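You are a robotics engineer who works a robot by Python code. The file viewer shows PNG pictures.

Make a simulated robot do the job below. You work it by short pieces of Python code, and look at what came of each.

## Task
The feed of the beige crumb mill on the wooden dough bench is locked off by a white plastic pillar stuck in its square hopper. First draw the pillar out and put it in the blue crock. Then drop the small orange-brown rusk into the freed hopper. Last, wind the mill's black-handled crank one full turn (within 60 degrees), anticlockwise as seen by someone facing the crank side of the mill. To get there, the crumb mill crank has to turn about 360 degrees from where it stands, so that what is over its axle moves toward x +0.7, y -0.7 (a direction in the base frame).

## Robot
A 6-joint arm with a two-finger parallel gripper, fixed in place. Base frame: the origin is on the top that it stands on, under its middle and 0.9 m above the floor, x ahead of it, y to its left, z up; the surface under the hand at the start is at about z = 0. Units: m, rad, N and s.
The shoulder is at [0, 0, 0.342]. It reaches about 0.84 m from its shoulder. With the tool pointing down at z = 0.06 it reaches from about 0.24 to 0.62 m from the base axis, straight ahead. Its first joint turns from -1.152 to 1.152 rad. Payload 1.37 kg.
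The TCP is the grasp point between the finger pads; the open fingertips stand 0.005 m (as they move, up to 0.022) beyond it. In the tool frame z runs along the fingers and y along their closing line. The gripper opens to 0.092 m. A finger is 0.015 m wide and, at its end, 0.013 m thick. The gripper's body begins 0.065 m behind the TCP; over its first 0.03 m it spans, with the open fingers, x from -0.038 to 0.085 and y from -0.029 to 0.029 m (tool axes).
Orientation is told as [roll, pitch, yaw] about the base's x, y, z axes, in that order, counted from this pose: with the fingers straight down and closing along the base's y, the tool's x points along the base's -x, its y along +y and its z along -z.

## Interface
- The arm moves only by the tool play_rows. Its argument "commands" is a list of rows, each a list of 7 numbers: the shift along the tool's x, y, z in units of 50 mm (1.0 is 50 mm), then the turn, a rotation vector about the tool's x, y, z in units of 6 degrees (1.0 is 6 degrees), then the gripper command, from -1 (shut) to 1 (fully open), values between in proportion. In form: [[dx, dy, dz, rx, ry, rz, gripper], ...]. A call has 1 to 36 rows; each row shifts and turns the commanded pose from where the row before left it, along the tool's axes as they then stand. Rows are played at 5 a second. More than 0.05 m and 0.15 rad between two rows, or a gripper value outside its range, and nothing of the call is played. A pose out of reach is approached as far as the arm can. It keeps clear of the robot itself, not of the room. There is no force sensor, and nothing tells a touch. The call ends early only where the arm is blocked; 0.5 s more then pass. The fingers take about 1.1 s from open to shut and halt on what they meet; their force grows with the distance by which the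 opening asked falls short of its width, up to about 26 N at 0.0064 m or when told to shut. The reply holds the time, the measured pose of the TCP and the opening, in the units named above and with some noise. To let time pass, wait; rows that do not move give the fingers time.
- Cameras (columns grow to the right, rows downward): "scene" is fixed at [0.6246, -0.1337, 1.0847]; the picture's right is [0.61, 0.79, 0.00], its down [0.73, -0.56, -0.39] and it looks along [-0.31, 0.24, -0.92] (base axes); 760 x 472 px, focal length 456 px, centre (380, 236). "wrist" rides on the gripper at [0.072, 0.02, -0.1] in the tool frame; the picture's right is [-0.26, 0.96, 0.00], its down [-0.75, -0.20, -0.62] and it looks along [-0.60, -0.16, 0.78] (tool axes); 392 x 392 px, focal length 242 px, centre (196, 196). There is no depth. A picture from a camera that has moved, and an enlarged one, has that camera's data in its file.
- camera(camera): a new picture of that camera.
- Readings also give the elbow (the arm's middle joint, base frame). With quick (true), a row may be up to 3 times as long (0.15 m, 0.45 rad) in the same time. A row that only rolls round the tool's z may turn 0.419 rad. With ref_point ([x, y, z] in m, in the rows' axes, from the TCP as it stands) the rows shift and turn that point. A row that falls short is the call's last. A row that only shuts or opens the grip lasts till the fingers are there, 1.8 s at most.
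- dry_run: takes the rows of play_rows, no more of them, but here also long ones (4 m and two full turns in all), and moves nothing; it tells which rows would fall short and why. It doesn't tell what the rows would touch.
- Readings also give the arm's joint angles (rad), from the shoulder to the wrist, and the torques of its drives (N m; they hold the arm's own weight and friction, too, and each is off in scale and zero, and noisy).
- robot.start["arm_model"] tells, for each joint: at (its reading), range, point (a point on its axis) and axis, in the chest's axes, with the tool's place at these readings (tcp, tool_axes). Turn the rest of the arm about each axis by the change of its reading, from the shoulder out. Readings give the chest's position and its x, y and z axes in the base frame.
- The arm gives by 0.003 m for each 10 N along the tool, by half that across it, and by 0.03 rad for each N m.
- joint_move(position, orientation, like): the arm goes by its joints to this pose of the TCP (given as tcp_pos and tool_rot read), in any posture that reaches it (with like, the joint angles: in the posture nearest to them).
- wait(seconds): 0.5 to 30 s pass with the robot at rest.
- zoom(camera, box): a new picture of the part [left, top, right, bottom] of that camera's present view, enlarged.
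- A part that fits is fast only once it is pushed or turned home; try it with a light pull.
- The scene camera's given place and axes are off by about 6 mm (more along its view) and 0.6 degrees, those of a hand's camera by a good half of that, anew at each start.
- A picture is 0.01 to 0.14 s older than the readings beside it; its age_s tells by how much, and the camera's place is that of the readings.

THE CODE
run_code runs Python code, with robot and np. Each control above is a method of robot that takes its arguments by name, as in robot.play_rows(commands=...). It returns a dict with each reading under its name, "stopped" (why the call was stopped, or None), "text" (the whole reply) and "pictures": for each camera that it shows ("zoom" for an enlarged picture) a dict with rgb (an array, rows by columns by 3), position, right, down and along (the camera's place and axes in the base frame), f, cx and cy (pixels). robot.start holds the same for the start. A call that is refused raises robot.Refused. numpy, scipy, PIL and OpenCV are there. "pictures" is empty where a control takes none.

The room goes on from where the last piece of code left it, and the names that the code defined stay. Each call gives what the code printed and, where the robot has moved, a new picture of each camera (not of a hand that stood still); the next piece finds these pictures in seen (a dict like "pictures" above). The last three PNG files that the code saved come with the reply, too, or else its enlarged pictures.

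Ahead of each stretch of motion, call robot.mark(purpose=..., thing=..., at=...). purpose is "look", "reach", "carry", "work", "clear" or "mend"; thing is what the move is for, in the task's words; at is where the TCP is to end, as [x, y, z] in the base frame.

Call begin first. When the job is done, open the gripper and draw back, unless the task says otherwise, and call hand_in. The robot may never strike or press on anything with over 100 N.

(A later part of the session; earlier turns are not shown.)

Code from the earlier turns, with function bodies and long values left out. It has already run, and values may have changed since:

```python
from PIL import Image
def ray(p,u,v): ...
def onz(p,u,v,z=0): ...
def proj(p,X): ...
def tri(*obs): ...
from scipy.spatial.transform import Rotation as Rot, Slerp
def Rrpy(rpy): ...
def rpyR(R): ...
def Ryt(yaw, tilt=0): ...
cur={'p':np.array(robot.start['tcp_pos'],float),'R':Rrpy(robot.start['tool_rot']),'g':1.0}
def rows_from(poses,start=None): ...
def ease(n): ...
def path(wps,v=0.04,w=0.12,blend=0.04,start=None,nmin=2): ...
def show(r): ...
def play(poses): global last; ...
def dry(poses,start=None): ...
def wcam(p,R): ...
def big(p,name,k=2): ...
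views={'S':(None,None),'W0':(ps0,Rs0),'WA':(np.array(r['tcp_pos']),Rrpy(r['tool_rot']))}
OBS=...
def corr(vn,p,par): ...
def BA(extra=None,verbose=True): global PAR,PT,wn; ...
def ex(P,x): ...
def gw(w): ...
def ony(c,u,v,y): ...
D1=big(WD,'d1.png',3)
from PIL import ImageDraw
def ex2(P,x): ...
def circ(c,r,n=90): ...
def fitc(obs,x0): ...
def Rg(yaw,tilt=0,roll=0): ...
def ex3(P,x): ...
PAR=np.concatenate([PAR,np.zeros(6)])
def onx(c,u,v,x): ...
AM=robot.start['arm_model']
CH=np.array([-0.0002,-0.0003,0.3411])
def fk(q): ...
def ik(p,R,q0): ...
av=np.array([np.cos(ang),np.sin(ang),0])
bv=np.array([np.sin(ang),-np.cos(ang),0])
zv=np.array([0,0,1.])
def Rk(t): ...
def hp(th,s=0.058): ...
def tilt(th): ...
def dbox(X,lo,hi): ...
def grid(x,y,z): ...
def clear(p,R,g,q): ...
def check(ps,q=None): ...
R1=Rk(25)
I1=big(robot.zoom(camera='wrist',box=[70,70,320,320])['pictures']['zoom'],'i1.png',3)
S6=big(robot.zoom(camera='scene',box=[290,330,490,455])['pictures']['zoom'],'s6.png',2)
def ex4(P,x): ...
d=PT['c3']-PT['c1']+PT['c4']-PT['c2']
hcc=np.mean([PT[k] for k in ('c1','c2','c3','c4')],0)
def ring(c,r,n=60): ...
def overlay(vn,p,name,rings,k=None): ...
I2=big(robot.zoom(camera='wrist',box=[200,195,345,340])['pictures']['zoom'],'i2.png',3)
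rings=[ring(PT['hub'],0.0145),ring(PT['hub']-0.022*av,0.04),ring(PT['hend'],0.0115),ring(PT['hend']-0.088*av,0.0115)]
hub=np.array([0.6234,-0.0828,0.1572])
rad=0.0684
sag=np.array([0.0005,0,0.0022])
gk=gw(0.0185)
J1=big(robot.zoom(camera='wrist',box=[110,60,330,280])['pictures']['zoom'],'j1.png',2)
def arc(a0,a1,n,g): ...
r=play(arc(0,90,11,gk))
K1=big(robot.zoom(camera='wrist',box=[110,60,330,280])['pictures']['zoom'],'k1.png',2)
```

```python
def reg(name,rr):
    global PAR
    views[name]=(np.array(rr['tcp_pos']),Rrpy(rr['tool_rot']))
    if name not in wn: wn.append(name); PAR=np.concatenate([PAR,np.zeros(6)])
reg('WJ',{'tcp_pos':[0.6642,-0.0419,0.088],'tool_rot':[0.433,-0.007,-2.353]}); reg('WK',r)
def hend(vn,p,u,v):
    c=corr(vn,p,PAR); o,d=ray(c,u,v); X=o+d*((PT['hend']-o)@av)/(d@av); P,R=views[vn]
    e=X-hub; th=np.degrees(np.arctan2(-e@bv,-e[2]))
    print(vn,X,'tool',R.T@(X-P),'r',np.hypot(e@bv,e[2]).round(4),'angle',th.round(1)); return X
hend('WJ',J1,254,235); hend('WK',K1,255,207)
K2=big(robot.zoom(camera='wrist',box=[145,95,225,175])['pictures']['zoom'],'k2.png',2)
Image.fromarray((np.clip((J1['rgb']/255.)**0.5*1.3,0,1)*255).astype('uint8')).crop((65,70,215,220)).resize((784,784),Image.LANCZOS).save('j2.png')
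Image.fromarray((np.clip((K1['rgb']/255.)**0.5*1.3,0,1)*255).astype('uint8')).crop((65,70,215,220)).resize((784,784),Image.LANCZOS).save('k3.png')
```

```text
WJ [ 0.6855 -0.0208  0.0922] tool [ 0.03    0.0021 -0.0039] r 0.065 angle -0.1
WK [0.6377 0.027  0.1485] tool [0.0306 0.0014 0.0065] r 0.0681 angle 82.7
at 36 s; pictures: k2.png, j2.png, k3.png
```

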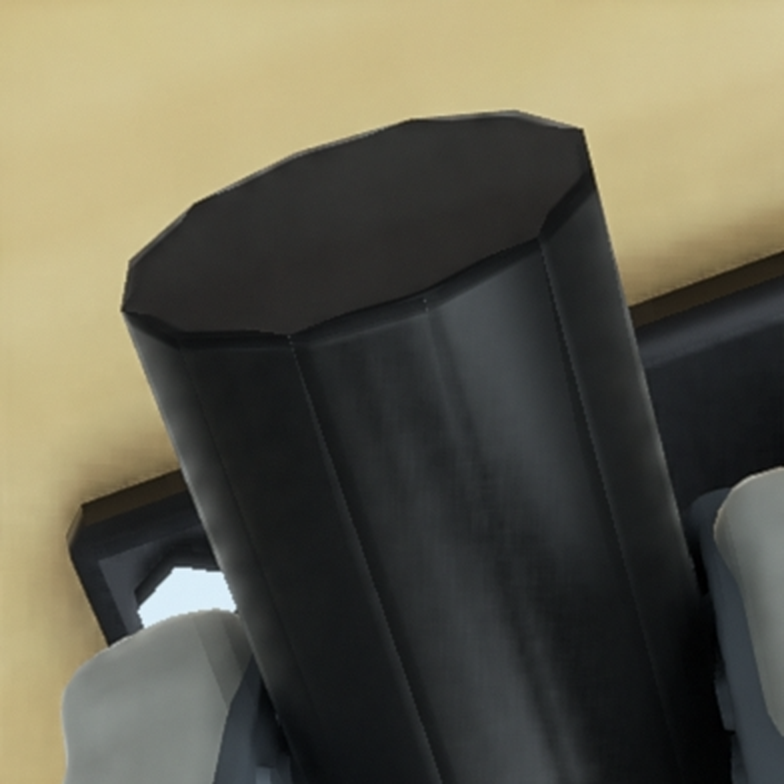

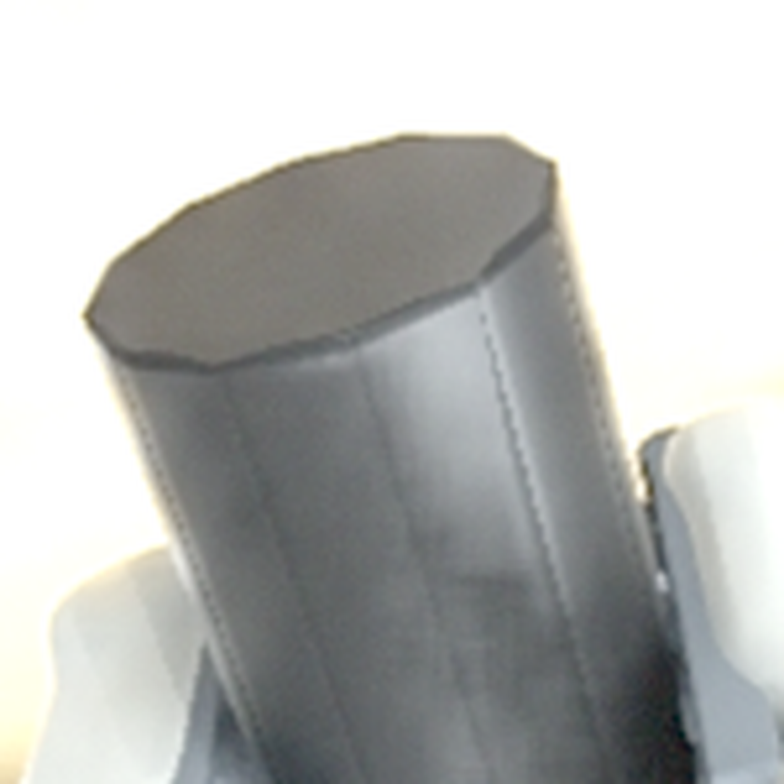

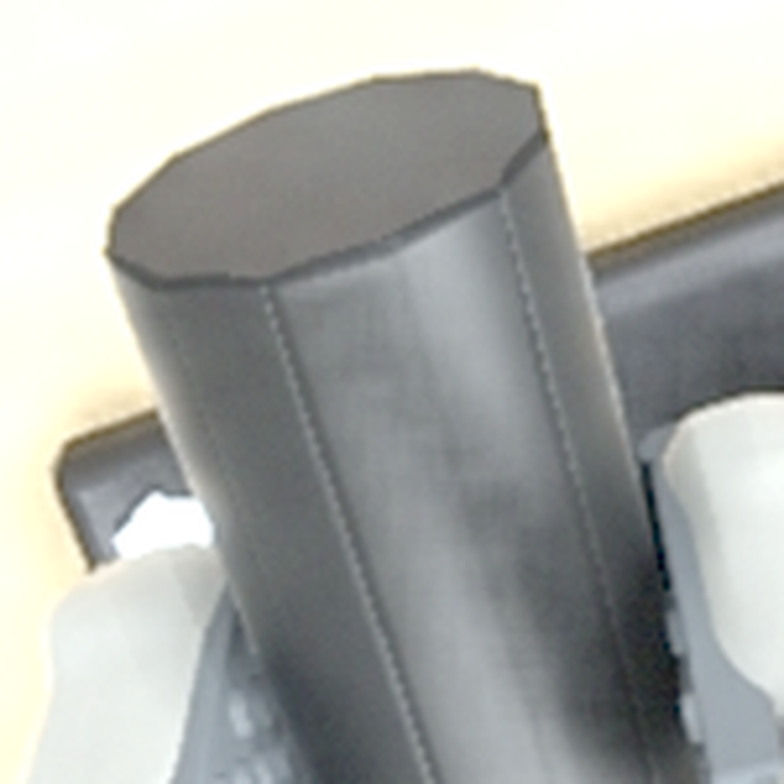

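```python
data=[([-0.574,0.346,0,1.319,0,1.473,0.574],[-0.31,-9.41,0.24,-3.15,-0.1,0.02,0]),
([0.087,0.641,0,1.159,-0.014,1.279,0.227],[-0.46,-12.99,0.24,-2.89,-0.12,-0.11,0.04]),
([0.222,0.932,0,0.953,-0.014,1.192,0.195],[0.02,-14.62,0.21,-3.22,-0.1,-0.08,0]),
([0.22,0.904,0,0.714,-0.014,1.461,0.194],[-0.39,-14.55,0.08,-3.54,-0.13,0.02,0.01]),
([-0.75,0.787,0,1.318,-0.072,1.011,1.199],[-0.63,-14.41,0.36,-2.74,-0.06,-0.12,0.05]),
([-0.742,1.082,0,1.361,-0.098,0.674,1.23],[-0.24,-14.8,0.17,-2.06,-0.14,-0.03,0]),
([-0.391,1.401,0,0.702,-0.073,1.019,1.272],[-0.12,-16.22,0.28,-3.05,-0.11,-0.03,0.01]),
([-0.386,1.503,0,0.607,-0.079,1.011,1.272],[0.01,-16.21,0.35,-3.21,-0.05,0.06,-0.01]),
([0.227,0.944,0,1.108,-0.051,1.031,0.602],[-0.11,-14.88,0.24,-3.05,-0.11,-0.02,-0.01]),
([-0.056,1.164,0,1.026,-0.501,0.717,2.751],[-0.48,-16.64,0.38,-2.71,-0.39,-0.25,0.07]),
([-0.026,1.337,0,0.819,-0.475,0.74,2.693],[0.01,-17.03,0.29,-2.78,-0.36,-0.21,0.07])]
def axes(q):
    T=np.eye(4); out=[]
    for i in range(7):
        ax=np.array(AM['axis'][i]); pt=np.array(AM['point'][i]); out.append((T[:3,:3]@pt+T[:3,3]+CH,T[:3,:3]@ax))
        if np.linalg.norm(ax)<0.5: continue
        Rm_=Rot.from_rotvec(ax/np.linalg.norm(ax)*(q[i]-AM['at'][i])).as_matrix()
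        M=np.eye(4); M[:3,:3]=Rm_; M[:3,3]=pt-Rm_@pt; T=T@M
    return out
def regr(q):
    A=axes(q); P,R,pts=fk(q); Y=np.zeros((7,11))
    for k,(X,n) in enumerate(((pts[3],2),(pts[5],4),(P,7),(P+0.07*R[:,0],7))):
        for i in range(n): Y[i,k]=A[i][1]@np.cross(X-A[i][0],[0,0,9.81])
    Y[:,4:]=np.eye(7); return Y
Wt=1/np.array([.25,.35,1,.2,.04,.06,.02])
Y=np.vstack([regr(q)*Wt[:,None] for q,t in data]); tt=np.concatenate([np.array(t)*Wt for q,t in data]); gm=np.linalg.lstsq(Y,tt,rcond=None)[0]; print(gm,np.std(Y@gm-tt))
def wrench(rr):
    q=rr['joint angles']; dt=np.array(rr['joint torques'])-regr(q)@gm; A=axes(q); P,R,_=fk(q)
    J=np.array([[*np.cross(ax,P-pt),ax@av] for pt,ax in A]); w=np.linalg.lstsq(J*Wt[:,None],dt*Wt,rcond=None)[0]
    F=w[:3]; return dict(dt=dt.round(2),F_abz=np.array([F@av,F@bv,F[2]]).round(1),M=round(w[3],2),crank=round(np.cross(P-hub,F)@av+w[3],2))
print(wrench(r))
```

```text
[ 1.9973  0.9583  0.4478  0.118  -0.2455 -0.3156  0.2582  1.0038 -0.1162
 -0.0339  0.0148] 0.9163775057770991
{'dt': array([ 1.76, -5.01,  0.02, -2.71, -0.82, -0.69, -0.02]), 'F_abz': array([-0. ,  3.9,  6.8]), 'M': np.float64(-0.24), 'crank': np.float64(0.23)}
at 36 s; pictures: none, as the robot has not moved
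```

```python
def tilt2(thd):  # degrees in, degrees out
    return float(np.interp(thd,[80,100,130,160,190,220,250,280,310,340,365],[14,14,15,20,27,33,37.5,38.5,36,31,28]))
def zoff(thd):
    psi=thd+tilt2(thd)-90
    return float(np.interp(psi,[6,85,160,245,300],[-0.008,0.0075,0.0075,-0.008,-0.007]))
def cmd2(thd):
    R=Rk(tilt2(thd)); return hp(np.radians(thd))-zoff(thd)*R[:,2],R
def sim(cmd,th0,th1,phi0,mu=0.85,N0=10,tau=0.23,dc=(0,0),dr=0,ky=2250,kz=3500,rho=0.0115,n=1500):
    phi=np.radians(phi0); rr=rad+dr; out=[]; zh=None; tprev=None
    for thd in np.linspace(th0,th1,n):
        p,R=cmd(thd); P=np.array([(p-hub)@bv-dc[0],p[2]-hub[2]-dc[1]]); y=np.array([R[:,1]@bv,R[2,1]]); z=np.array([R[:,2]@bv,R[2,2]]); t=np.arctan2(z[0],-z[1])
        H=lambda f: rr*np.array([-np.sin(f),-np.cos(f)])
        if zh is None: zh=(H(phi)-P)@z; tprev=t
        def state(f):
            e=H(f)-P; Fy=-ky*(e@y); NL=max(N0+Fy/2,Fy,0); NR=max(N0-Fy/2,-Fy,0); d=(f-phi)+(t-tprev)
            zs=np.clip(e@z+mu*Fy/kz*np.sign(d+1e-12),zh-rho*abs(d),zh+rho*abs(d)); Fz=kz*(zs-e@z)
            lim=mu*(NL+NR)
            if abs(Fz)>lim: Fz=np.sign(Fz)*lim; zs=e@z+Fz/kz
            M=rho*(min(2*mu*NR+Fz,2*mu*NL-Fz))
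            F=Fy*y+Fz*z; return (F@np.array([-np.cos(f),np.sin(f)]))*rr-tau-M,zs,F
        f=phi
        if state(f+1e-6)[0]>0:
            lo,hi=f,f+0.05
            for _ in range(22):
                m=(lo+hi)/2
                if state(m)[0]>0: lo=m
                else: hi=m
            f=lo
        _,zs,F=state(f); zh=zs; phi=f; tprev=t; out.append((thd,np.degrees(phi),zh,np.linalg.norm(F)))
    return np.array(out)
c1=lambda thd:(hp(np.radians(thd)),Rk(tilt(np.radians(thd))))
o=sim(c1,0,90,0,N0=18,n=400); print('first quarter',o[-1])
o=sim(c1,0,360,0,N0=18,n=1200); print('old plan',o[:,2].min(),o[:,2].max(),o[:,3].max())
for kw in ({},{'mu':0.6},{'mu':1.2},{'dc':(0.0015,0)},{'dc':(-0.0015,0)},{'dc':(0,0.002)},{'dc':(0,-0.002)},{'dr':0.0015},{'dr':-0.0015},{'tau':0.45},{'N0':16}):
    o=sim(cmd2,82,362,82,n=900,**kw); print(kw,'zh',o[:,2].min().round(4),o[:,2].max().round(4),'F',o[:,3].max().round(1),'end',o[-1,1].round(1))
```

```text
first quarter [90.     79.3283  0.0107  7.8423]
old plan -0.019969424990901465 0.01993466040343054 50.49396217601869
{} zh -0.0139 0.0089 F 17.0 end 359.9
{'mu': 0.6} zh -0.0126 0.0085 F 14.3 end 360.0
{'mu': 1.2} zh -0.0148 0.0096 F 22.3 end 359.8
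{'dc': (0.0015, 0)} zh -0.0144 0.0093 F 22.0 end 361.2
{'dc': (-0.0015, 0)} zh -0.0131 0.0085 F 13.1 end 358.7
{'dc': (0, 0.002)} zh -0.0166 0.007 F 21.2 end 360.8
{'dc': (0, -0.002)} zh -0.0109 0.0108 F 13.7 end 359.0
{'dr': 0.0015} zh -0.0154 0.0078 F 24.7 end 359.3
{'dr': -0.0015} zh -0.0125 0.0101 F 11.6 end 360.6
{'tau': 0.45} zh -0.0156 0.0094 F 23.7 end 358.9
{'N0': 16} zh -0.0149 0.0092 F 20.7 end 359.4
at 36 s; pictures: none, as the robot has not moved
```

```python
def zoff(thd):
    psi=thd+tilt2(thd)-90
    return float(np.interp(psi,[6,95,155,250,300],[-0.008,0.0095,0.010,-0.008,-0.007]))
for kw in ({},{'mu':0.6},{'mu':1.2},{'dc':(0.0015,0)},{'dc':(-0.0015,0)},{'dc':(0,0.002)},{'dc':(0,-0.002)},{'dr':0.0015},{'dr':-0.0015},{'tau':0.45}):
    o=sim(cmd2,82,362,82,n=900,**kw); print(kw,'zh',o[:,2].min().round(4),o[:,2].max().round(4),'F',o[:,3].max().round(1),'end',o[-1,1].round(1))
o=sim(cmd2,82,362,82,n=900); print(o[::45].round(4))
gk2=gw(0.0205)
def arc2(a0,a1,n,g): return [(cmd2(t)[0]+sag,cmd2(t)[1],g) for t in a0+(a1-a0)*ease(n)]
psT=arc2(82,362,34,gk2); check(psT); dry(psT)
```

```text
{} zh -0.0124 0.0105 F 13.9 end 359.9
{'mu': 0.6} zh -0.011 0.0101 F 12.2 end 360.0
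{'mu': 1.2} zh -0.0132 0.0111 F 18.4 end 359.8
{'dc': (0.0015, 0)} zh -0.0124 0.0108 F 19.2 end 361.2
{'dc': (-0.0015, 0)} zh -0.0119 0.0102 F 11.1 end 358.7
{'dc': (0, 0.002)} zh -0.0147 0.0085 F 18.4 end 360.8
{'dc': (0, -0.002)} zh -0.0097 0.0125 F 11.5 end 359.0
{'dr': 0.0015} zh -0.0133 0.0092 F 22.0 end 359.3
{'dr': -0.0015} zh -0.0116 0.0118 F 9.9 end 360.6
{'tau': 0.45} zh -0.0141 0.0108 F 20.4 end 358.9
[[ 82.      82.      -0.008    0.    ]
 [ 96.0156  94.8629  -0.0054   5.253 ]
 [110.0311 108.7636  -0.0026   5.2423]
 [124.0467 122.6155   0.0003   5.2361]
 [138.0623 136.4118   0.0034   5.2225]
 [152.0779 150.1861   0.0066   5.2689]
 [166.0934 163.9858   0.0099   6.1457]
 [180.109  178.0859   0.0099   6.5258]
 [194.1246 191.7937   0.0091   6.2213]
 [208.1402 204.777    0.0078   6.4414]
 [222.1557 218.0186   0.0047   5.9831]
 [236.1713 231.9972   0.0015   5.3389]
 [250.1869 245.9326  -0.0017   5.3994]
 [264.2024 259.8588  -0.0046   6.3585]
 [278.218  273.8156  -0.0075   8.3007]
 [292.2336 287.8783  -0.0101  10.8423]
 [306.2492 302.2697  -0.012   13.3378]
 [320.2647 317.583   -0.0098   9.3867]
 [334.2803 332.081   -0.0087   7.7218]
 [348.2959 346.2714  -0.0078   6.8142]]
[0.618 0.005 0.144] -0.55 [-0.07  1.13  0.    1.04 -0.25  0.82  2.58] 0.0 [0.054 0.023 0.129]
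[0.618 0.005 0.149] -0.55 [-0.07  1.12  0.    1.05 -0.25  0.83  2.58] 0.0 [0.054 0.023 0.132]
[0.618 0.006 0.156] -0.55 [-0.07  1.11  0.    1.05 -0.25  0.84  2.57] 0.0 [0.054 0.023 0.136]
[0.618 0.005 0.165] -0.55 [-0.07  1.09  0.    1.04 -0.24  0.85  2.57] 0.0 [0.054 0.026 0.142]
[0.619 0.004 0.175] -0.55 [-0.06  1.08  0.    1.04 -0.24  0.87  2.56] 0.0 [0.054 0.032 0.149]
[0.621 0.002 0.186] -0.55 [-0.06  1.07  0.    1.02 -0.24  0.9   2.56] 0.0 [0.053 0.039 0.156]
[ 0.625 -0.001  0.197] -0.55 [-0.06  1.06  0.    1.   -0.24  0.92  2.54] 0.0 [0.053 0.046 0.164]
[ 0.629 -0.006  0.209] -0.55 [-0.05  1.06  0.    0.97 -0.25  0.95  2.54] 0.0 [0.056 0.05  0.171]
[ 0.635 -0.012  0.219] -0.55 [-0.05  1.05  0.    0.95 -0.27  0.96  2.54] 0.0 [0.06  0.053 0.178]
[ 0.641 -0.018  0.227] -0.55 [-0.04  1.05  0.    0.92 -0.29  0.97  2.54] 0.0 [0.063 0.056 0.182]
[ 0.648 -0.025  0.233] -0.55 [-0.04  1.06  0.    0.89 -0.32  0.97  2.55] 0.0 [0.064 0.057 0.185]
[ 0.656 -0.033  0.236] -0.55 [-0.03  1.07  0.    0.86 -0.36  0.96  2.56] 0.0 [0.063 0.055 0.185]
[ 0.664 -0.041  0.236] -0.55 [-0.03  1.09  0.    0.84 -0.39  0.94  2.58] 0.0 [0.061 0.053 0.181]
[ 0.672 -0.049  0.235] -0.55 [-0.02  1.11  0.    0.81 -0.43  0.92  2.59] 0.0 [0.059 0.051 0.176]
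[ 0.68  -0.057  0.231] -0.55 [-0.02  1.13  0.    0.78 -0.47  0.91  2.6 ] 0.0 [0.057 0.049 0.17 ]
[ 0.687 -0.064  0.226] -0.55 [-0.01  1.16  0.    0.76 -0.5   0.89  2.62] 0.0 [0.055 0.042 0.162]
[ 0.694 -0.071  0.217] -0.55 [-0.01  1.19  0.    0.73 -0.54  0.87  2.64] 0.0 [0.054 0.033 0.151]
[ 0.701 -0.077  0.206] -0.55 [-0.    1.23  0.    0.7  -0.57  0.85  2.66] 0.0 [0.055 0.025 0.139]
[ 0.706 -0.083  0.195] -0.55 [ 0.    1.26  0.    0.67 -0.6   0.83  2.68] 0.0 [0.055 0.023 0.127]
[ 0.71  -0.087  0.182] -0.55 [ 0.    1.29  0.    0.65 -0.63  0.81  2.71] 0.0 [0.053 0.023 0.115]
[ 0.713 -0.09   0.169] -0.55 [ 0.01  1.33  0.    0.61 -0.64  0.8   2.71] 0.0 [0.053 0.023 0.103]
[ 0.714 -0.091  0.156] -0.55 [ 0.01  1.36  0.    0.59 -0.65  0.79  2.72] 0.0 [0.052 0.023 0.093]
[ 0.714 -0.091  0.143] -0.55 [ 0.01  1.39  0.    0.58 -0.67  0.78  2.74] 0.0 [0.052 0.022 0.084]
[ 0.713 -0.089  0.13 ] -0.55 [ 0.01  1.41  0.    0.57 -0.66  0.77  2.74] 0.0 [0.052 0.01  0.077]
[ 0.71  -0.086  0.118] -0.55 [ 0.01  1.42  0.    0.58 -0.65  0.77  2.74] 0.0 [0.052 0.006 0.072]
[ 0.705 -0.082  0.108] -0.55 [ 0.    1.42  0.    0.61 -0.65  0.75  2.76] 0.0 [0.052 0.001 0.071]
[ 0.699 -0.076  0.1  ] -0.55 [-0.    1.42  0.    0.64 -0.63  0.74  2.76] 0.0 [0.052 0.004 0.071]
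[ 0.692 -0.069  0.094] -0.55 [-0.01  1.41  0.    0.68 -0.62  0.73  2.77] 0.0 [0.052 0.    0.072]
[ 0.686 -0.062  0.09 ] -0.55 [-0.01  1.39  0.    0.73 -0.6   0.72  2.77] 0.0 [0.052 0.004 0.074]
[ 0.679 -0.056  0.087] -0.55 [-0.02  1.37  0.    0.77 -0.6   0.71  2.78] 0.0 [0.052 0.004 0.077]
[ 0.674 -0.051  0.085] -0.55 [-0.03  1.36  0.    0.81 -0.59  0.69  2.79] 0.0 [0.052 0.004 0.08 ]
[ 0.67  -0.047  0.085] -0.55 [-0.03  1.35  0.    0.84 -0.59  0.69  2.8 ] 0.0 [0.052 0.008 0.083]
[ 0.667 -0.044  0.085] -0.55 [-0.04  1.34  0.    0.86 -0.59  0.68  2.81] 0.0 [0.052 0.011 0.085]
[ 0.666 -0.042  0.085] -0.55 [-0.04  1.33  0.    0.87 -0.59  0.68  2.81] 0.0 [0.052 0.011 0.086]
every row is in reach
at 36 s; pictures: scene, wrist
```

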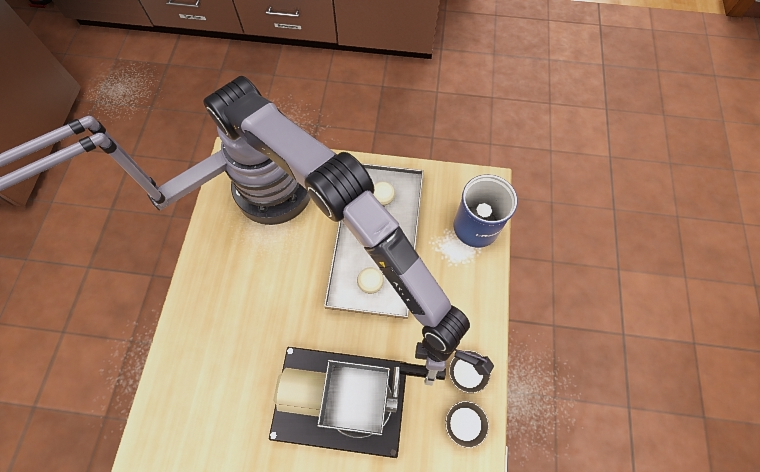

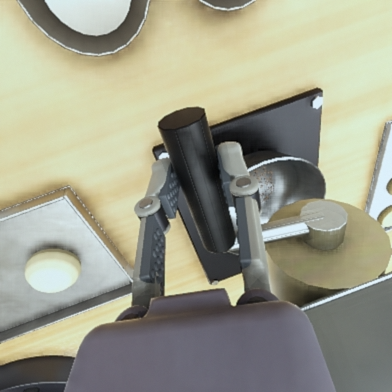

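```python
P,R=views['WI']; c=corr('S',S6,PAR)
for uv in ((925,345),(938,225)):
    o_,d_=ray(c,*uv); o_=R.T@(o_-P); d_=R.T@d_
    print('side box in tool',[ (o_+d_*(y-o_[1])/d_[1]).round(3) for y in (0.012,-0.012)])
p82,R82=cmd2(82)
robot.mark(purpose='mend',thing='black crank handle',at=p82.tolist())
gl=gw(0.028)
ps=[(cur['p'],cur['R'],gl)]+path([(p82+sag,R82,gl)],v=0.008,start={'p':cur['p'],'R':cur['R'],'g':gl})+[(p82+sag,R82,gk2)]
r=play(ps); reg('WL',r); print(wrench(r))
L1=big(robot.zoom(camera='wrist',box=[110,60,330,280])['pictures']['zoom'],'l1.png',2)
```

```text
side box in tool [array([-0.037,  0.012, -0.082]), array([-0.034, -0.012, -0.042])]
side box in tool [array([-0.04 ,  0.012, -0.134]), array([-0.037, -0.012, -0.097])]
{'stopped': None, 'time_s': 37.8, 'tcp_pos': [0.6163, 0.0047, 0.1399], 'tool_rot': [0.245, -0.002, -2.356], 'grip_width': 0.0231, 'joint angles': [-0.066, 1.134, 0.0, 1.051, -0.255, 0.81, 2.587], 'joint torques': [0.86, -17.33, 0.2, -3.94, -0.57, -0.54, 0.07]}
 err [-0.0021 -0.     -0.0022] [-0.0019  0.001   0.0002]
{'dt': array([ 1.11, -1.41, -0.06, -1.01, -0.34, -0.3 ,  0.04]), 'F_abz': array([0. , 2.5, 1.7]), 'M': np.float64(0.0), 'crank': np.float64(0.07)}
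at 38 s; pictures: scene, wrist, l1.png
```

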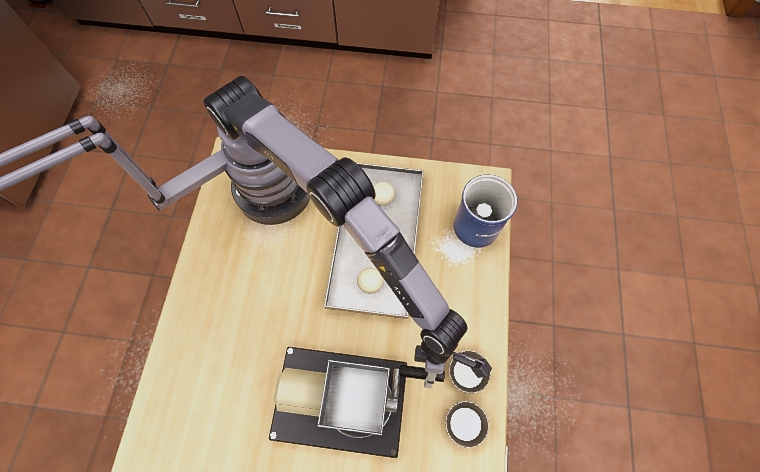

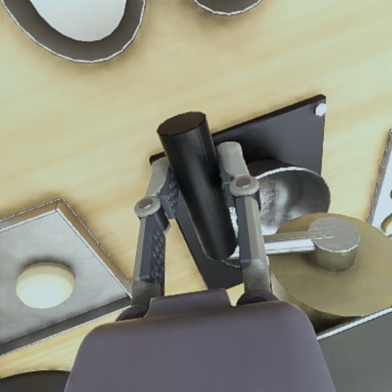

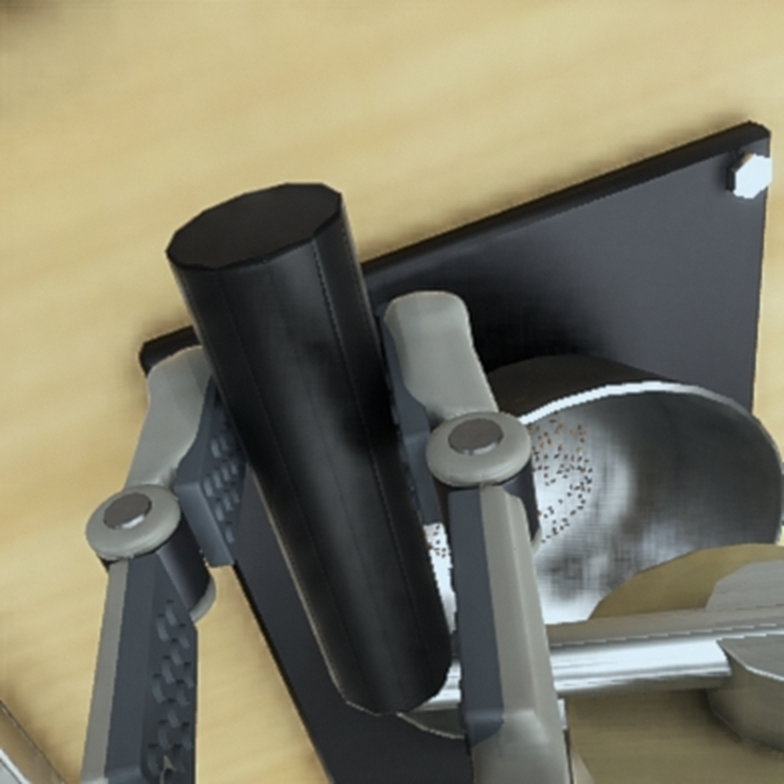

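```python
hend('WL',L1,255,226)
# crank angle from hub and the handle's root, in the crank's plane
for vn,p,root,hb in (('WK',K1,(391,660),None),('WL',L1,(393,686),None),('WJ',J1,(393,699),None)):
    c=corr(vn,p,PAR); o_,d_=ray(c,*root); X=o_+d_*((hub-o_)@av)/(d_@av); P,R=views[vn]; e=X-hub
    print(vn,'root tool',R.T@(X-P),np.hypot(e@bv,e[2]).round(4),np.degrees(np.arctan2(-e@bv,-e[2])).round(1))
rad=0.069
def tilt2(thd): return float(np.interp(thd,[70,100,130,160,190,220,250,280,310,340,365],[14,14,15,20,27,33,37.5,38.5,36,31,28]))
for prof in (([0,50,70,155,250,300],[0.0005,0.0105,0.0105,0.010,-0.008,-0.007]),([0,45,70,155,250,300],[0.0005,0.009,0.009,0.010,-0.008,-0.007]),([0,55,80,155,250,300],[0.0005,0.0115,0.012,0.011,-0.008,-0.007])):
    def zoff(thd): return float(np.interp(thd+tilt2(thd)-90,*prof))
    print(prof)
    for kw in ({},{'mu':0.6},{'mu':1.2},{'dc':(-0.0015,0)},{'dc':(0.0015,0)},{'dc':(0,0.002)},{'dc':(0,-0.002)},{'tau':0.45}):
        o=sim(cmd2,75.5,362,75.5,n=600,**kw); print('  ',kw,'zh',o[:,2].min().round(4),o[:,2].max().round(4),'F',o[:300,3].max().round(1),o[300:,3].max().round(1),'end',o[-1,1].round(1))
```

```text
WL [0.6394 0.0253 0.1345] tool [0.0309 0.0004 0.0056] r 0.069 angle 70.8
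WK root tool [-0.0572  0.0005  0.0037] 0.0694 85.6
WL root tool [-0.0569 -0.0007  0.0005] 0.0698 75.2
WJ root tool [-0.0578  0.0004 -0.0059] 0.0633 1.8
([0, 50, 70, 155, 250, 300], [0.0005, 0.0105, 0.0105, 0.01, -0.008, -0.007])
   {} zh -0.0123 0.0144 F 12.8 13.8 end 360.0
   {'mu': 0.6} zh -0.0109 0.0135 F 9.6 12.1 end 360.1
   {'mu': 1.2} zh -0.0131 0.0155 F 17.7 18.3 end 359.9
   {'dc': (-0.0015, 0)} zh -0.0119 0.0137 F 13.4 11.0 end 358.7
   {'dc': (0.0015, 0)} zh -0.0123 0.015 F 12.4 19.0 end 361.2
   {'dc': (0, 0.002)} zh -0.0145 0.0125 F 12.6 18.1 end 360.9
   {'dc': (0, -0.002)} zh -0.0096 0.0162 F 13.1 11.4 end 359.1
   {'tau': 0.45} zh -0.014 0.0152 F 17.4 20.1 end 358.9
([0, 45, 70, 155, 250, 300], [0.0005, 0.009, 0.009, 0.01, -0.008, -0.007])
   {} zh -0.0123 0.0137 F 14.4 13.8 end 360.0
   {'mu': 0.6} zh -0.0109 0.0127 F 10.8 12.2 end 360.1
   {'mu': 1.2} zh -0.0131 0.015 F 19.8 18.3 end 359.9
   {'dc': (-0.0015, 0)} zh -0.0119 0.0131 F 15.2 11.0 end 358.7
   {'dc': (0.0015, 0)} zh -0.0124 0.0143 F 13.8 19.2 end 361.2
   {'dc': (0, 0.002)} zh -0.0146 0.0119 F 14.2 18.4 end 360.9
   {'dc': (0, -0.002)} zh -0.0096 0.0155 F 14.8 11.4 end 359.1
   {'tau': 0.45} zh -0.014 0.0146 F 18.8 20.1 end 358.9
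([0, 55, 80, 155, 250, 300], [0.0005, 0.0115, 0.012, 0.011, -0.008, -0.007])
   {} zh -0.0118 0.0151 F 11.5 12.8 end 360.0
   {'mu': 0.6} zh -0.0107 0.0143 F 8.7 10.7 end 360.1
   {'mu': 1.2} zh -0.0125 0.0162 F 15.7 16.9 end 359.9
   {'dc': (-0.0015, 0)} zh -0.0115 0.0145 F 12.1 10.3 end 358.7
   {'dc': (0.0015, 0)} zh -0.0117 0.0158 F 11.1 17.1 end 361.2
   {'dc': (0, 0.002)} zh -0.014 0.0133 F 11.3 16.3 end 360.9
   {'dc': (0, -0.002)} zh -0.0092 0.0169 F 11.7 10.6 end 359.1
   {'tau': 0.45} zh -0.0133 0.0159 F 15.8 18.7 end 358.9
at 38 s; pictures: none, as the robot has not moved
```

```python
prof=([-2.5,40,70,155,250,300],[0.002,0.0105,0.010,0.010,-0.008,-0.007])
def zoff(thd): return float(np.interp(thd+tilt2(thd)-90,*prof))
for kw in ({},{'mu':1.2},{'dc':(0,-0.002)}):
    o=sim(cmd2,73.8,362,73.5,n=600,**kw); print('  ',kw,'zh',o[:,2].min().round(4),o[:,2].max().round(4),'F',o[:300,3].max().round(1),o[300:,3].max().round(1),'end',o[-1,1].round(1))
print(cmd2(73.8)[0]+sag-cur['p'])
robot.mark(purpose='work',thing='crumb mill crank',at=cmd2(362)[0].tolist())
r=play(arc2(73.8,200,15,gk2)); reg('WM',r); print(wrench(r))
M1=big(robot.zoom(camera='wrist',box=[110,60,330,280])['pictures']['zoom'],'m1.png',2)
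```

```text
{} zh -0.0123 0.0155 F 16.0 13.7 end 360.0
   {'mu': 1.2} zh -0.0131 0.0168 F 21.9 18.2 end 359.9
   {'dc': (0, -0.002)} zh -0.0096 0.0174 F 16.4 11.3 end 359.1
[-0.0007  0.0007  0.    ]
{'stopped': None, 'time_s': 41.4, 'tcp_pos': [0.6771, -0.0526, 0.2317], 'tool_rot': [0.5, -0.001, -2.358], 'grip_width': 0.0235, 'joint angles': [-0.019, 1.126, 0.0, 0.794, -0.456, 0.913, 2.602], 'joint torques': [0.88, -17.26, 0.32, -4.5, -0.86, -0.64, 0.05]}
 err [-0.0011  0.0024 -0.0013] [ 0.0036  0.005  -0.0018]
{'dt': array([ 1.13, -0.79,  0.06, -0.98, -0.44, -0.28, -0.  ]), 'F_abz': array([-0.2,  2.4,  1.1]), 'M': np.float64(-0.12), 'crank': np.float64(0.04)}
at 42 s; pictures: scene, wrist, m1.png
```

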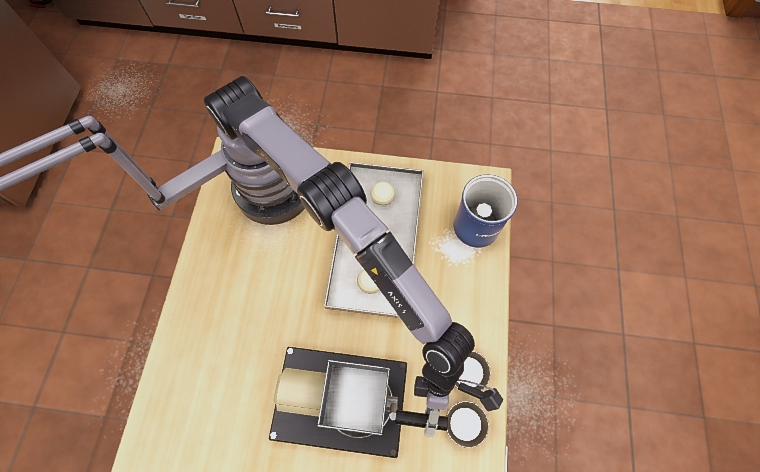

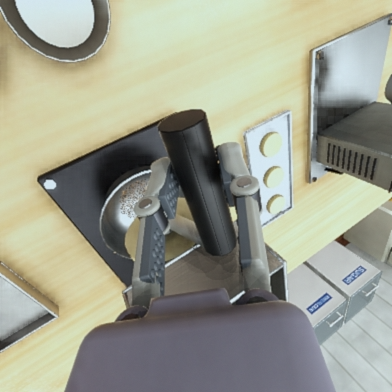

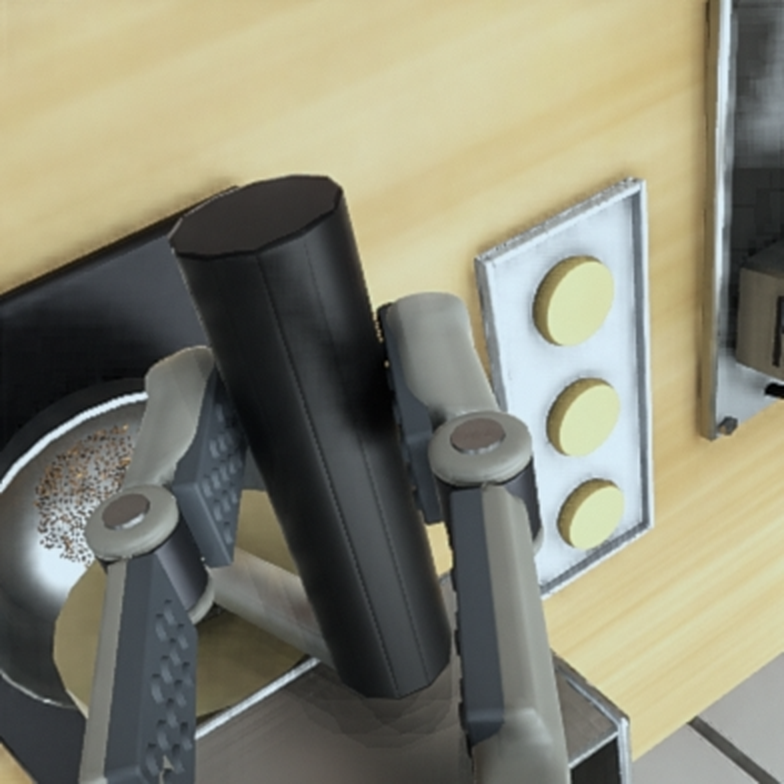

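```python
robot.mark(purpose='work',thing='crumb mill crank',at=cmd2(361)[0].tolist())
r=play(arc2(200,361.5,18,gk2)); reg('WN',r); print(wrench(r))
N1=big(robot.zoom(camera='wrist',box=[110,60,330,280])['pictures']['zoom'],'n1.png',2)
S8=big(robot.zoom(camera='scene',box=[290,320,490,445])['pictures']['zoom'],'s8.png',1)
```

```text
{'stopped': None, 'time_s': 45.7, 'tcp_pos': [0.6641, -0.0443, 0.0812], 'tool_rot': [0.496, -0.008, -2.36], 'grip_width': 0.0226, 'joint angles': [-0.037, 1.339, 0.0, 0.866, -0.597, 0.681, 2.815], 'joint torques': [-2.15, -17.59, 0.18, -2.96, -0.16, -0.41, 0.07]}
 err [-0.0019 -0.0014 -0.0031] [-0.0056  0.0057 -0.0038]
{'dt': array([-1.9 , -0.92, -0.08,  0.1 ,  0.22, -0.15,  0.02]), 'F_abz': array([ 1.2, -3.1,  1.3]), 'M': np.float64(-0.12), 'crank': np.float64(0.11)}
at 46 s; pictures: scene, wrist, n1.png, s8.png
```

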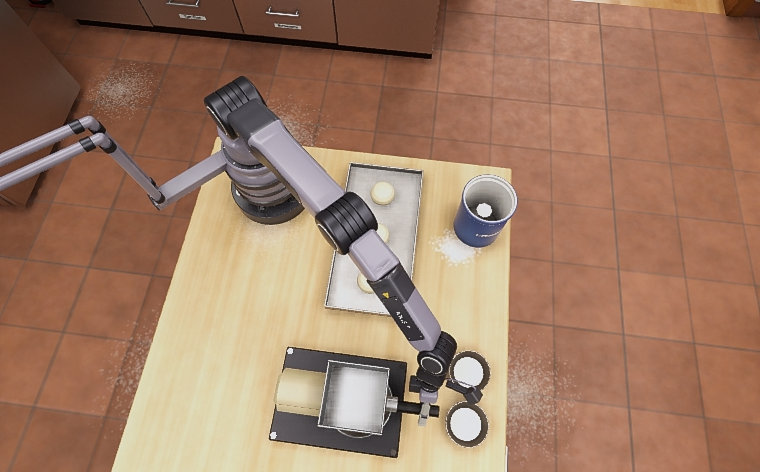

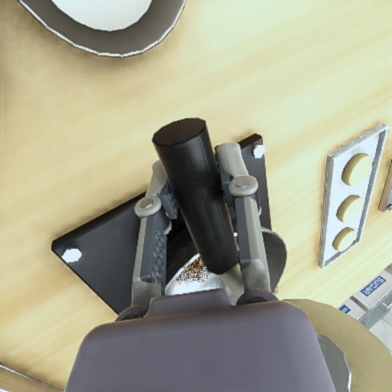

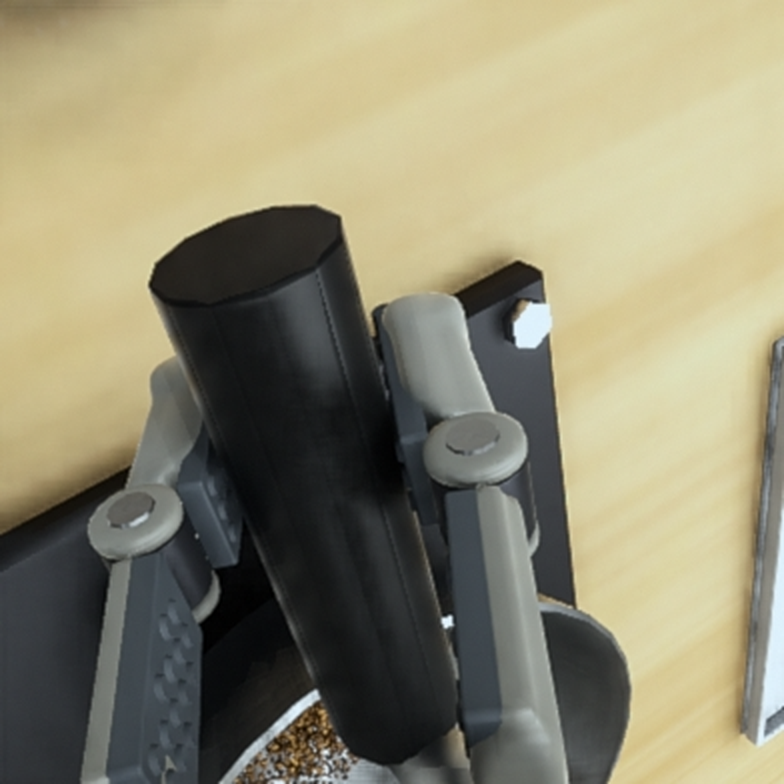

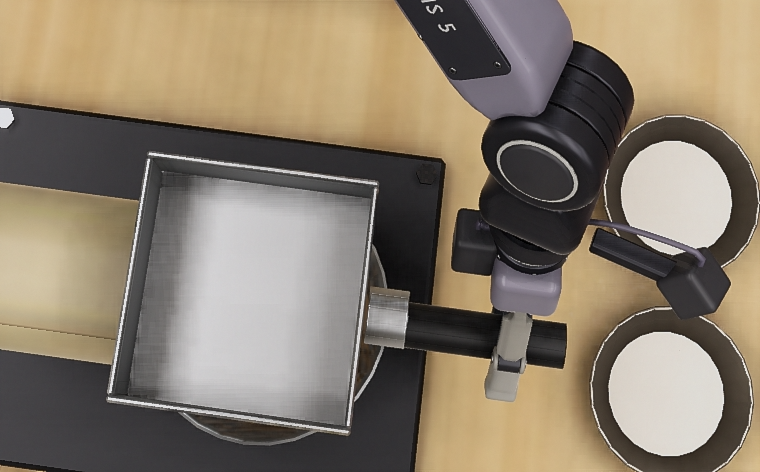

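```python
Rn=cur['R']; p0=cur['p'].copy(); pe=p0-0.19*Rn[:,2]+0.015*av
robot.mark(purpose='clear',thing='black crank handle',at=pe.tolist())
g1=gw(0.045)
ps=[(p0,Rn,g1)]+path([(p0-0.06*Rn[:,2],Rn,gw(0.075)),(pe,Rk(22),1.0)],v=0.028,blend=0.02,start={'p':p0,'R':Rn,'g':g1})
check(ps)
r=play(ps)
S9=big(robot.zoom(camera='scene',box=[260,330,500,472])['pictures']['zoom'],'s9.png',2)
S10=big(robot.zoom(camera='scene',box=[320,150,560,330])['pictures']['zoom'],'s10.png',1)
O1=big(robot.camera(camera='wrist')['pictures']['wrist'],'o1.png',2)
```

```text
[ 0.666 -0.043  0.084] -0.02 [-0.04  1.33  0.    0.86 -0.59  0.68  2.81] 0.0 [0.052 0.01  0.086]
[ 0.663 -0.039  0.093] 0.09 [-0.04  1.3   0.    0.91 -0.6   0.67  2.82] 0.0 [0.052 0.019 0.09 ]
[ 0.655 -0.032  0.112] 0.33 [-0.06  1.24  0.    0.98 -0.61  0.67  2.85] 0.0 [0.052 0.023 0.102]
[ 0.647 -0.023  0.135] 0.6 [-0.07  1.17  0.    1.06 -0.61  0.67  2.87] 0.0 [0.052 0.023 0.116]
[ 0.64  -0.013  0.157] 0.69 [-0.09  1.11  0.    1.09 -0.58  0.7   2.85] 0.0 [0.054 0.026 0.135]
[ 0.634 -0.003  0.179] 0.77 [-0.1   1.06  0.    1.12 -0.53  0.74  2.81] 0.0 [0.057 0.039 0.156]
[0.627 0.008 0.201] 0.84 [-0.11  1.01  0.    1.13 -0.49  0.78  2.78] 0.0 [0.066 0.057 0.178]
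[0.621 0.018 0.223] 0.91 [-0.13  0.97  0.    1.13 -0.44  0.83  2.75] 0.0 [0.08  0.072 0.2  ]
[0.615 0.028 0.243] 0.97 [-0.14  0.94  0.    1.13 -0.41  0.87  2.73] 0.0 [0.088 0.089 0.22 ]
[0.613 0.032 0.251] 1.0 [-0.15  0.92  0.    1.13 -0.4   0.9   2.72] 0.0 [0.09  0.097 0.229]
{'stopped': None, 'time_s': 49.0, 'tcp_pos': [0.6124, 0.0318, 0.2493], 'tool_rot': [0.382, -0.002, -2.357], 'grip_width': 0.0915, 'joint angles': [-0.148, 0.923, 0.0, 1.133, -0.396, 0.892, 2.724], 'joint torques': [-0.35, -14.5, 0.31, -3.51, -0.33, -0.05, 0.06]}
 err [-0.0003  0.0001 -0.0021] [-0.      0.0028 -0.0008]
at 49 s; pictures: scene, wrist, s9.png, s10.png, o1.png
```

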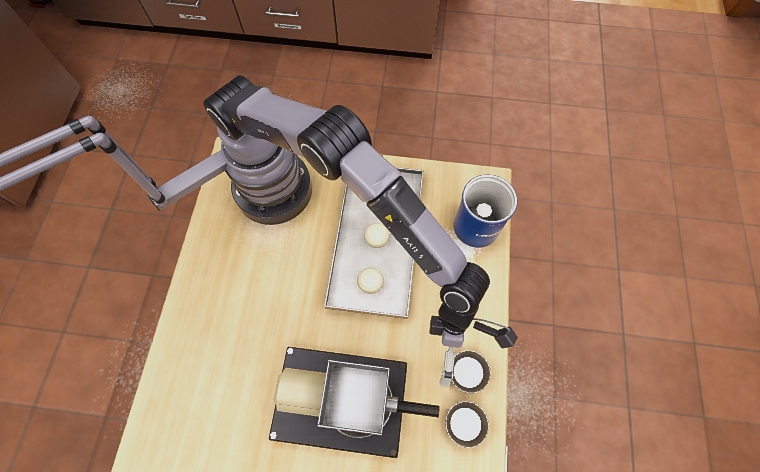

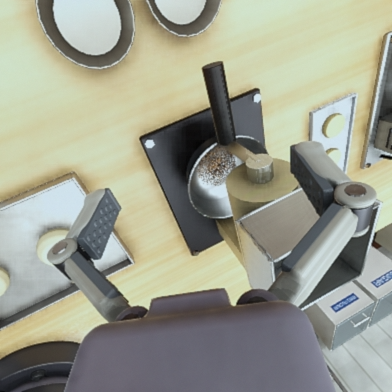

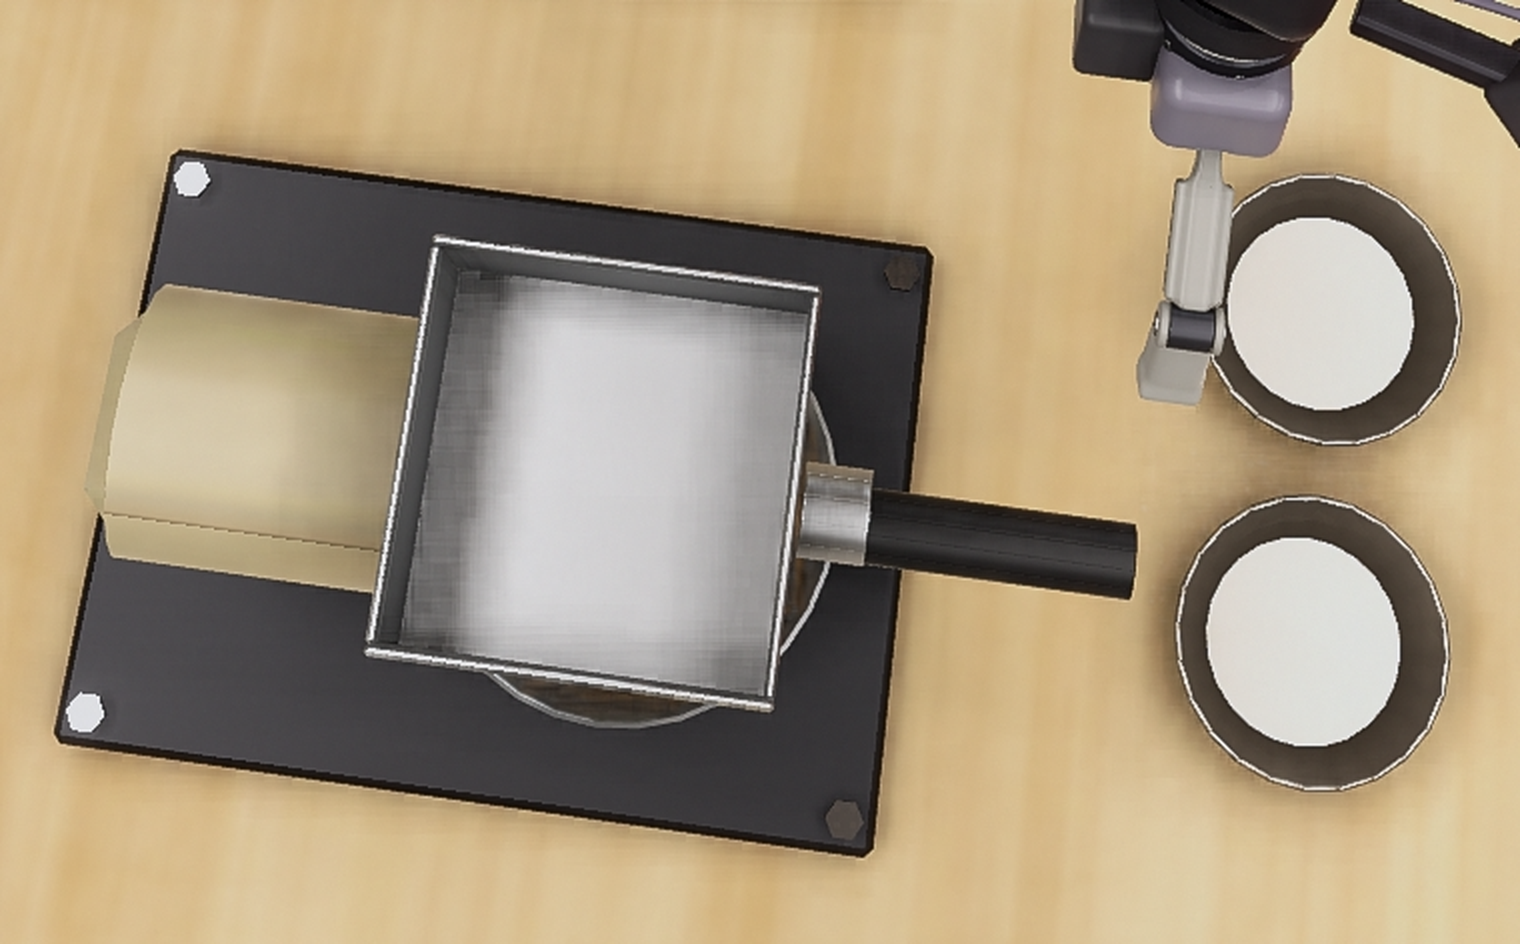

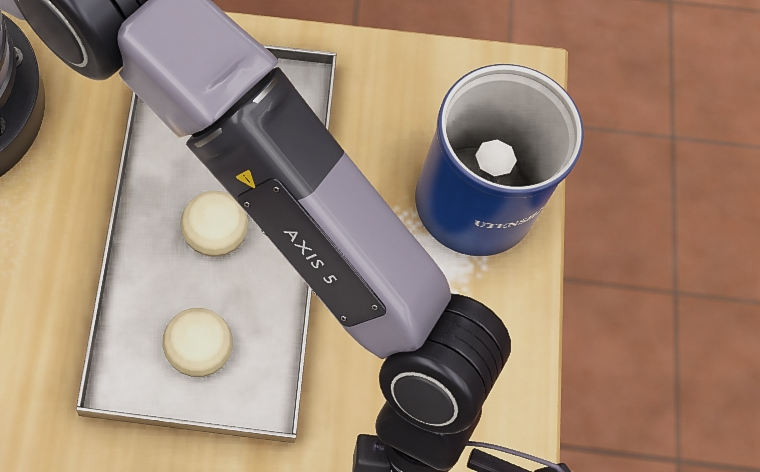

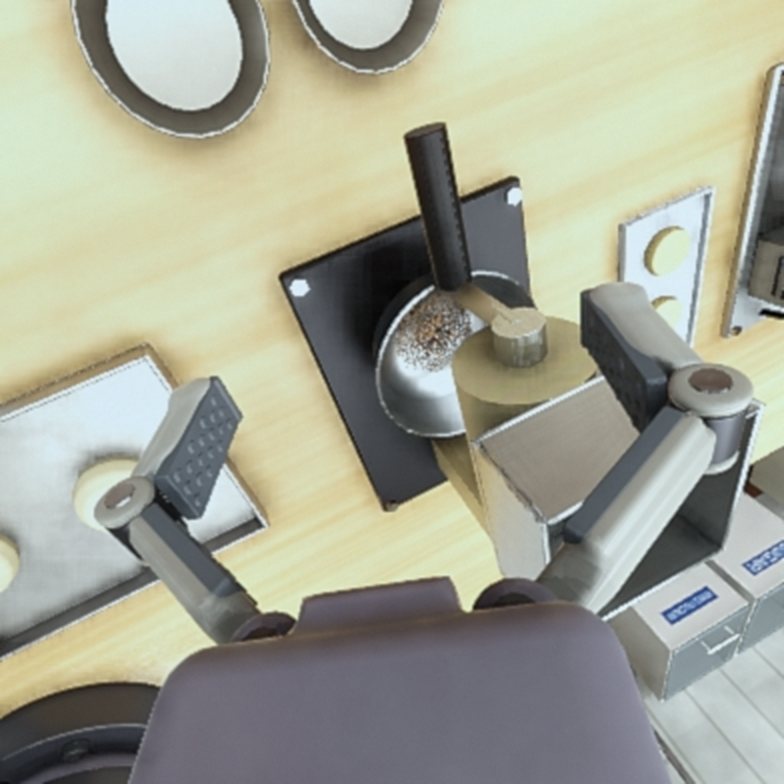

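Request:
hand_in()

```text
Handed in.
```

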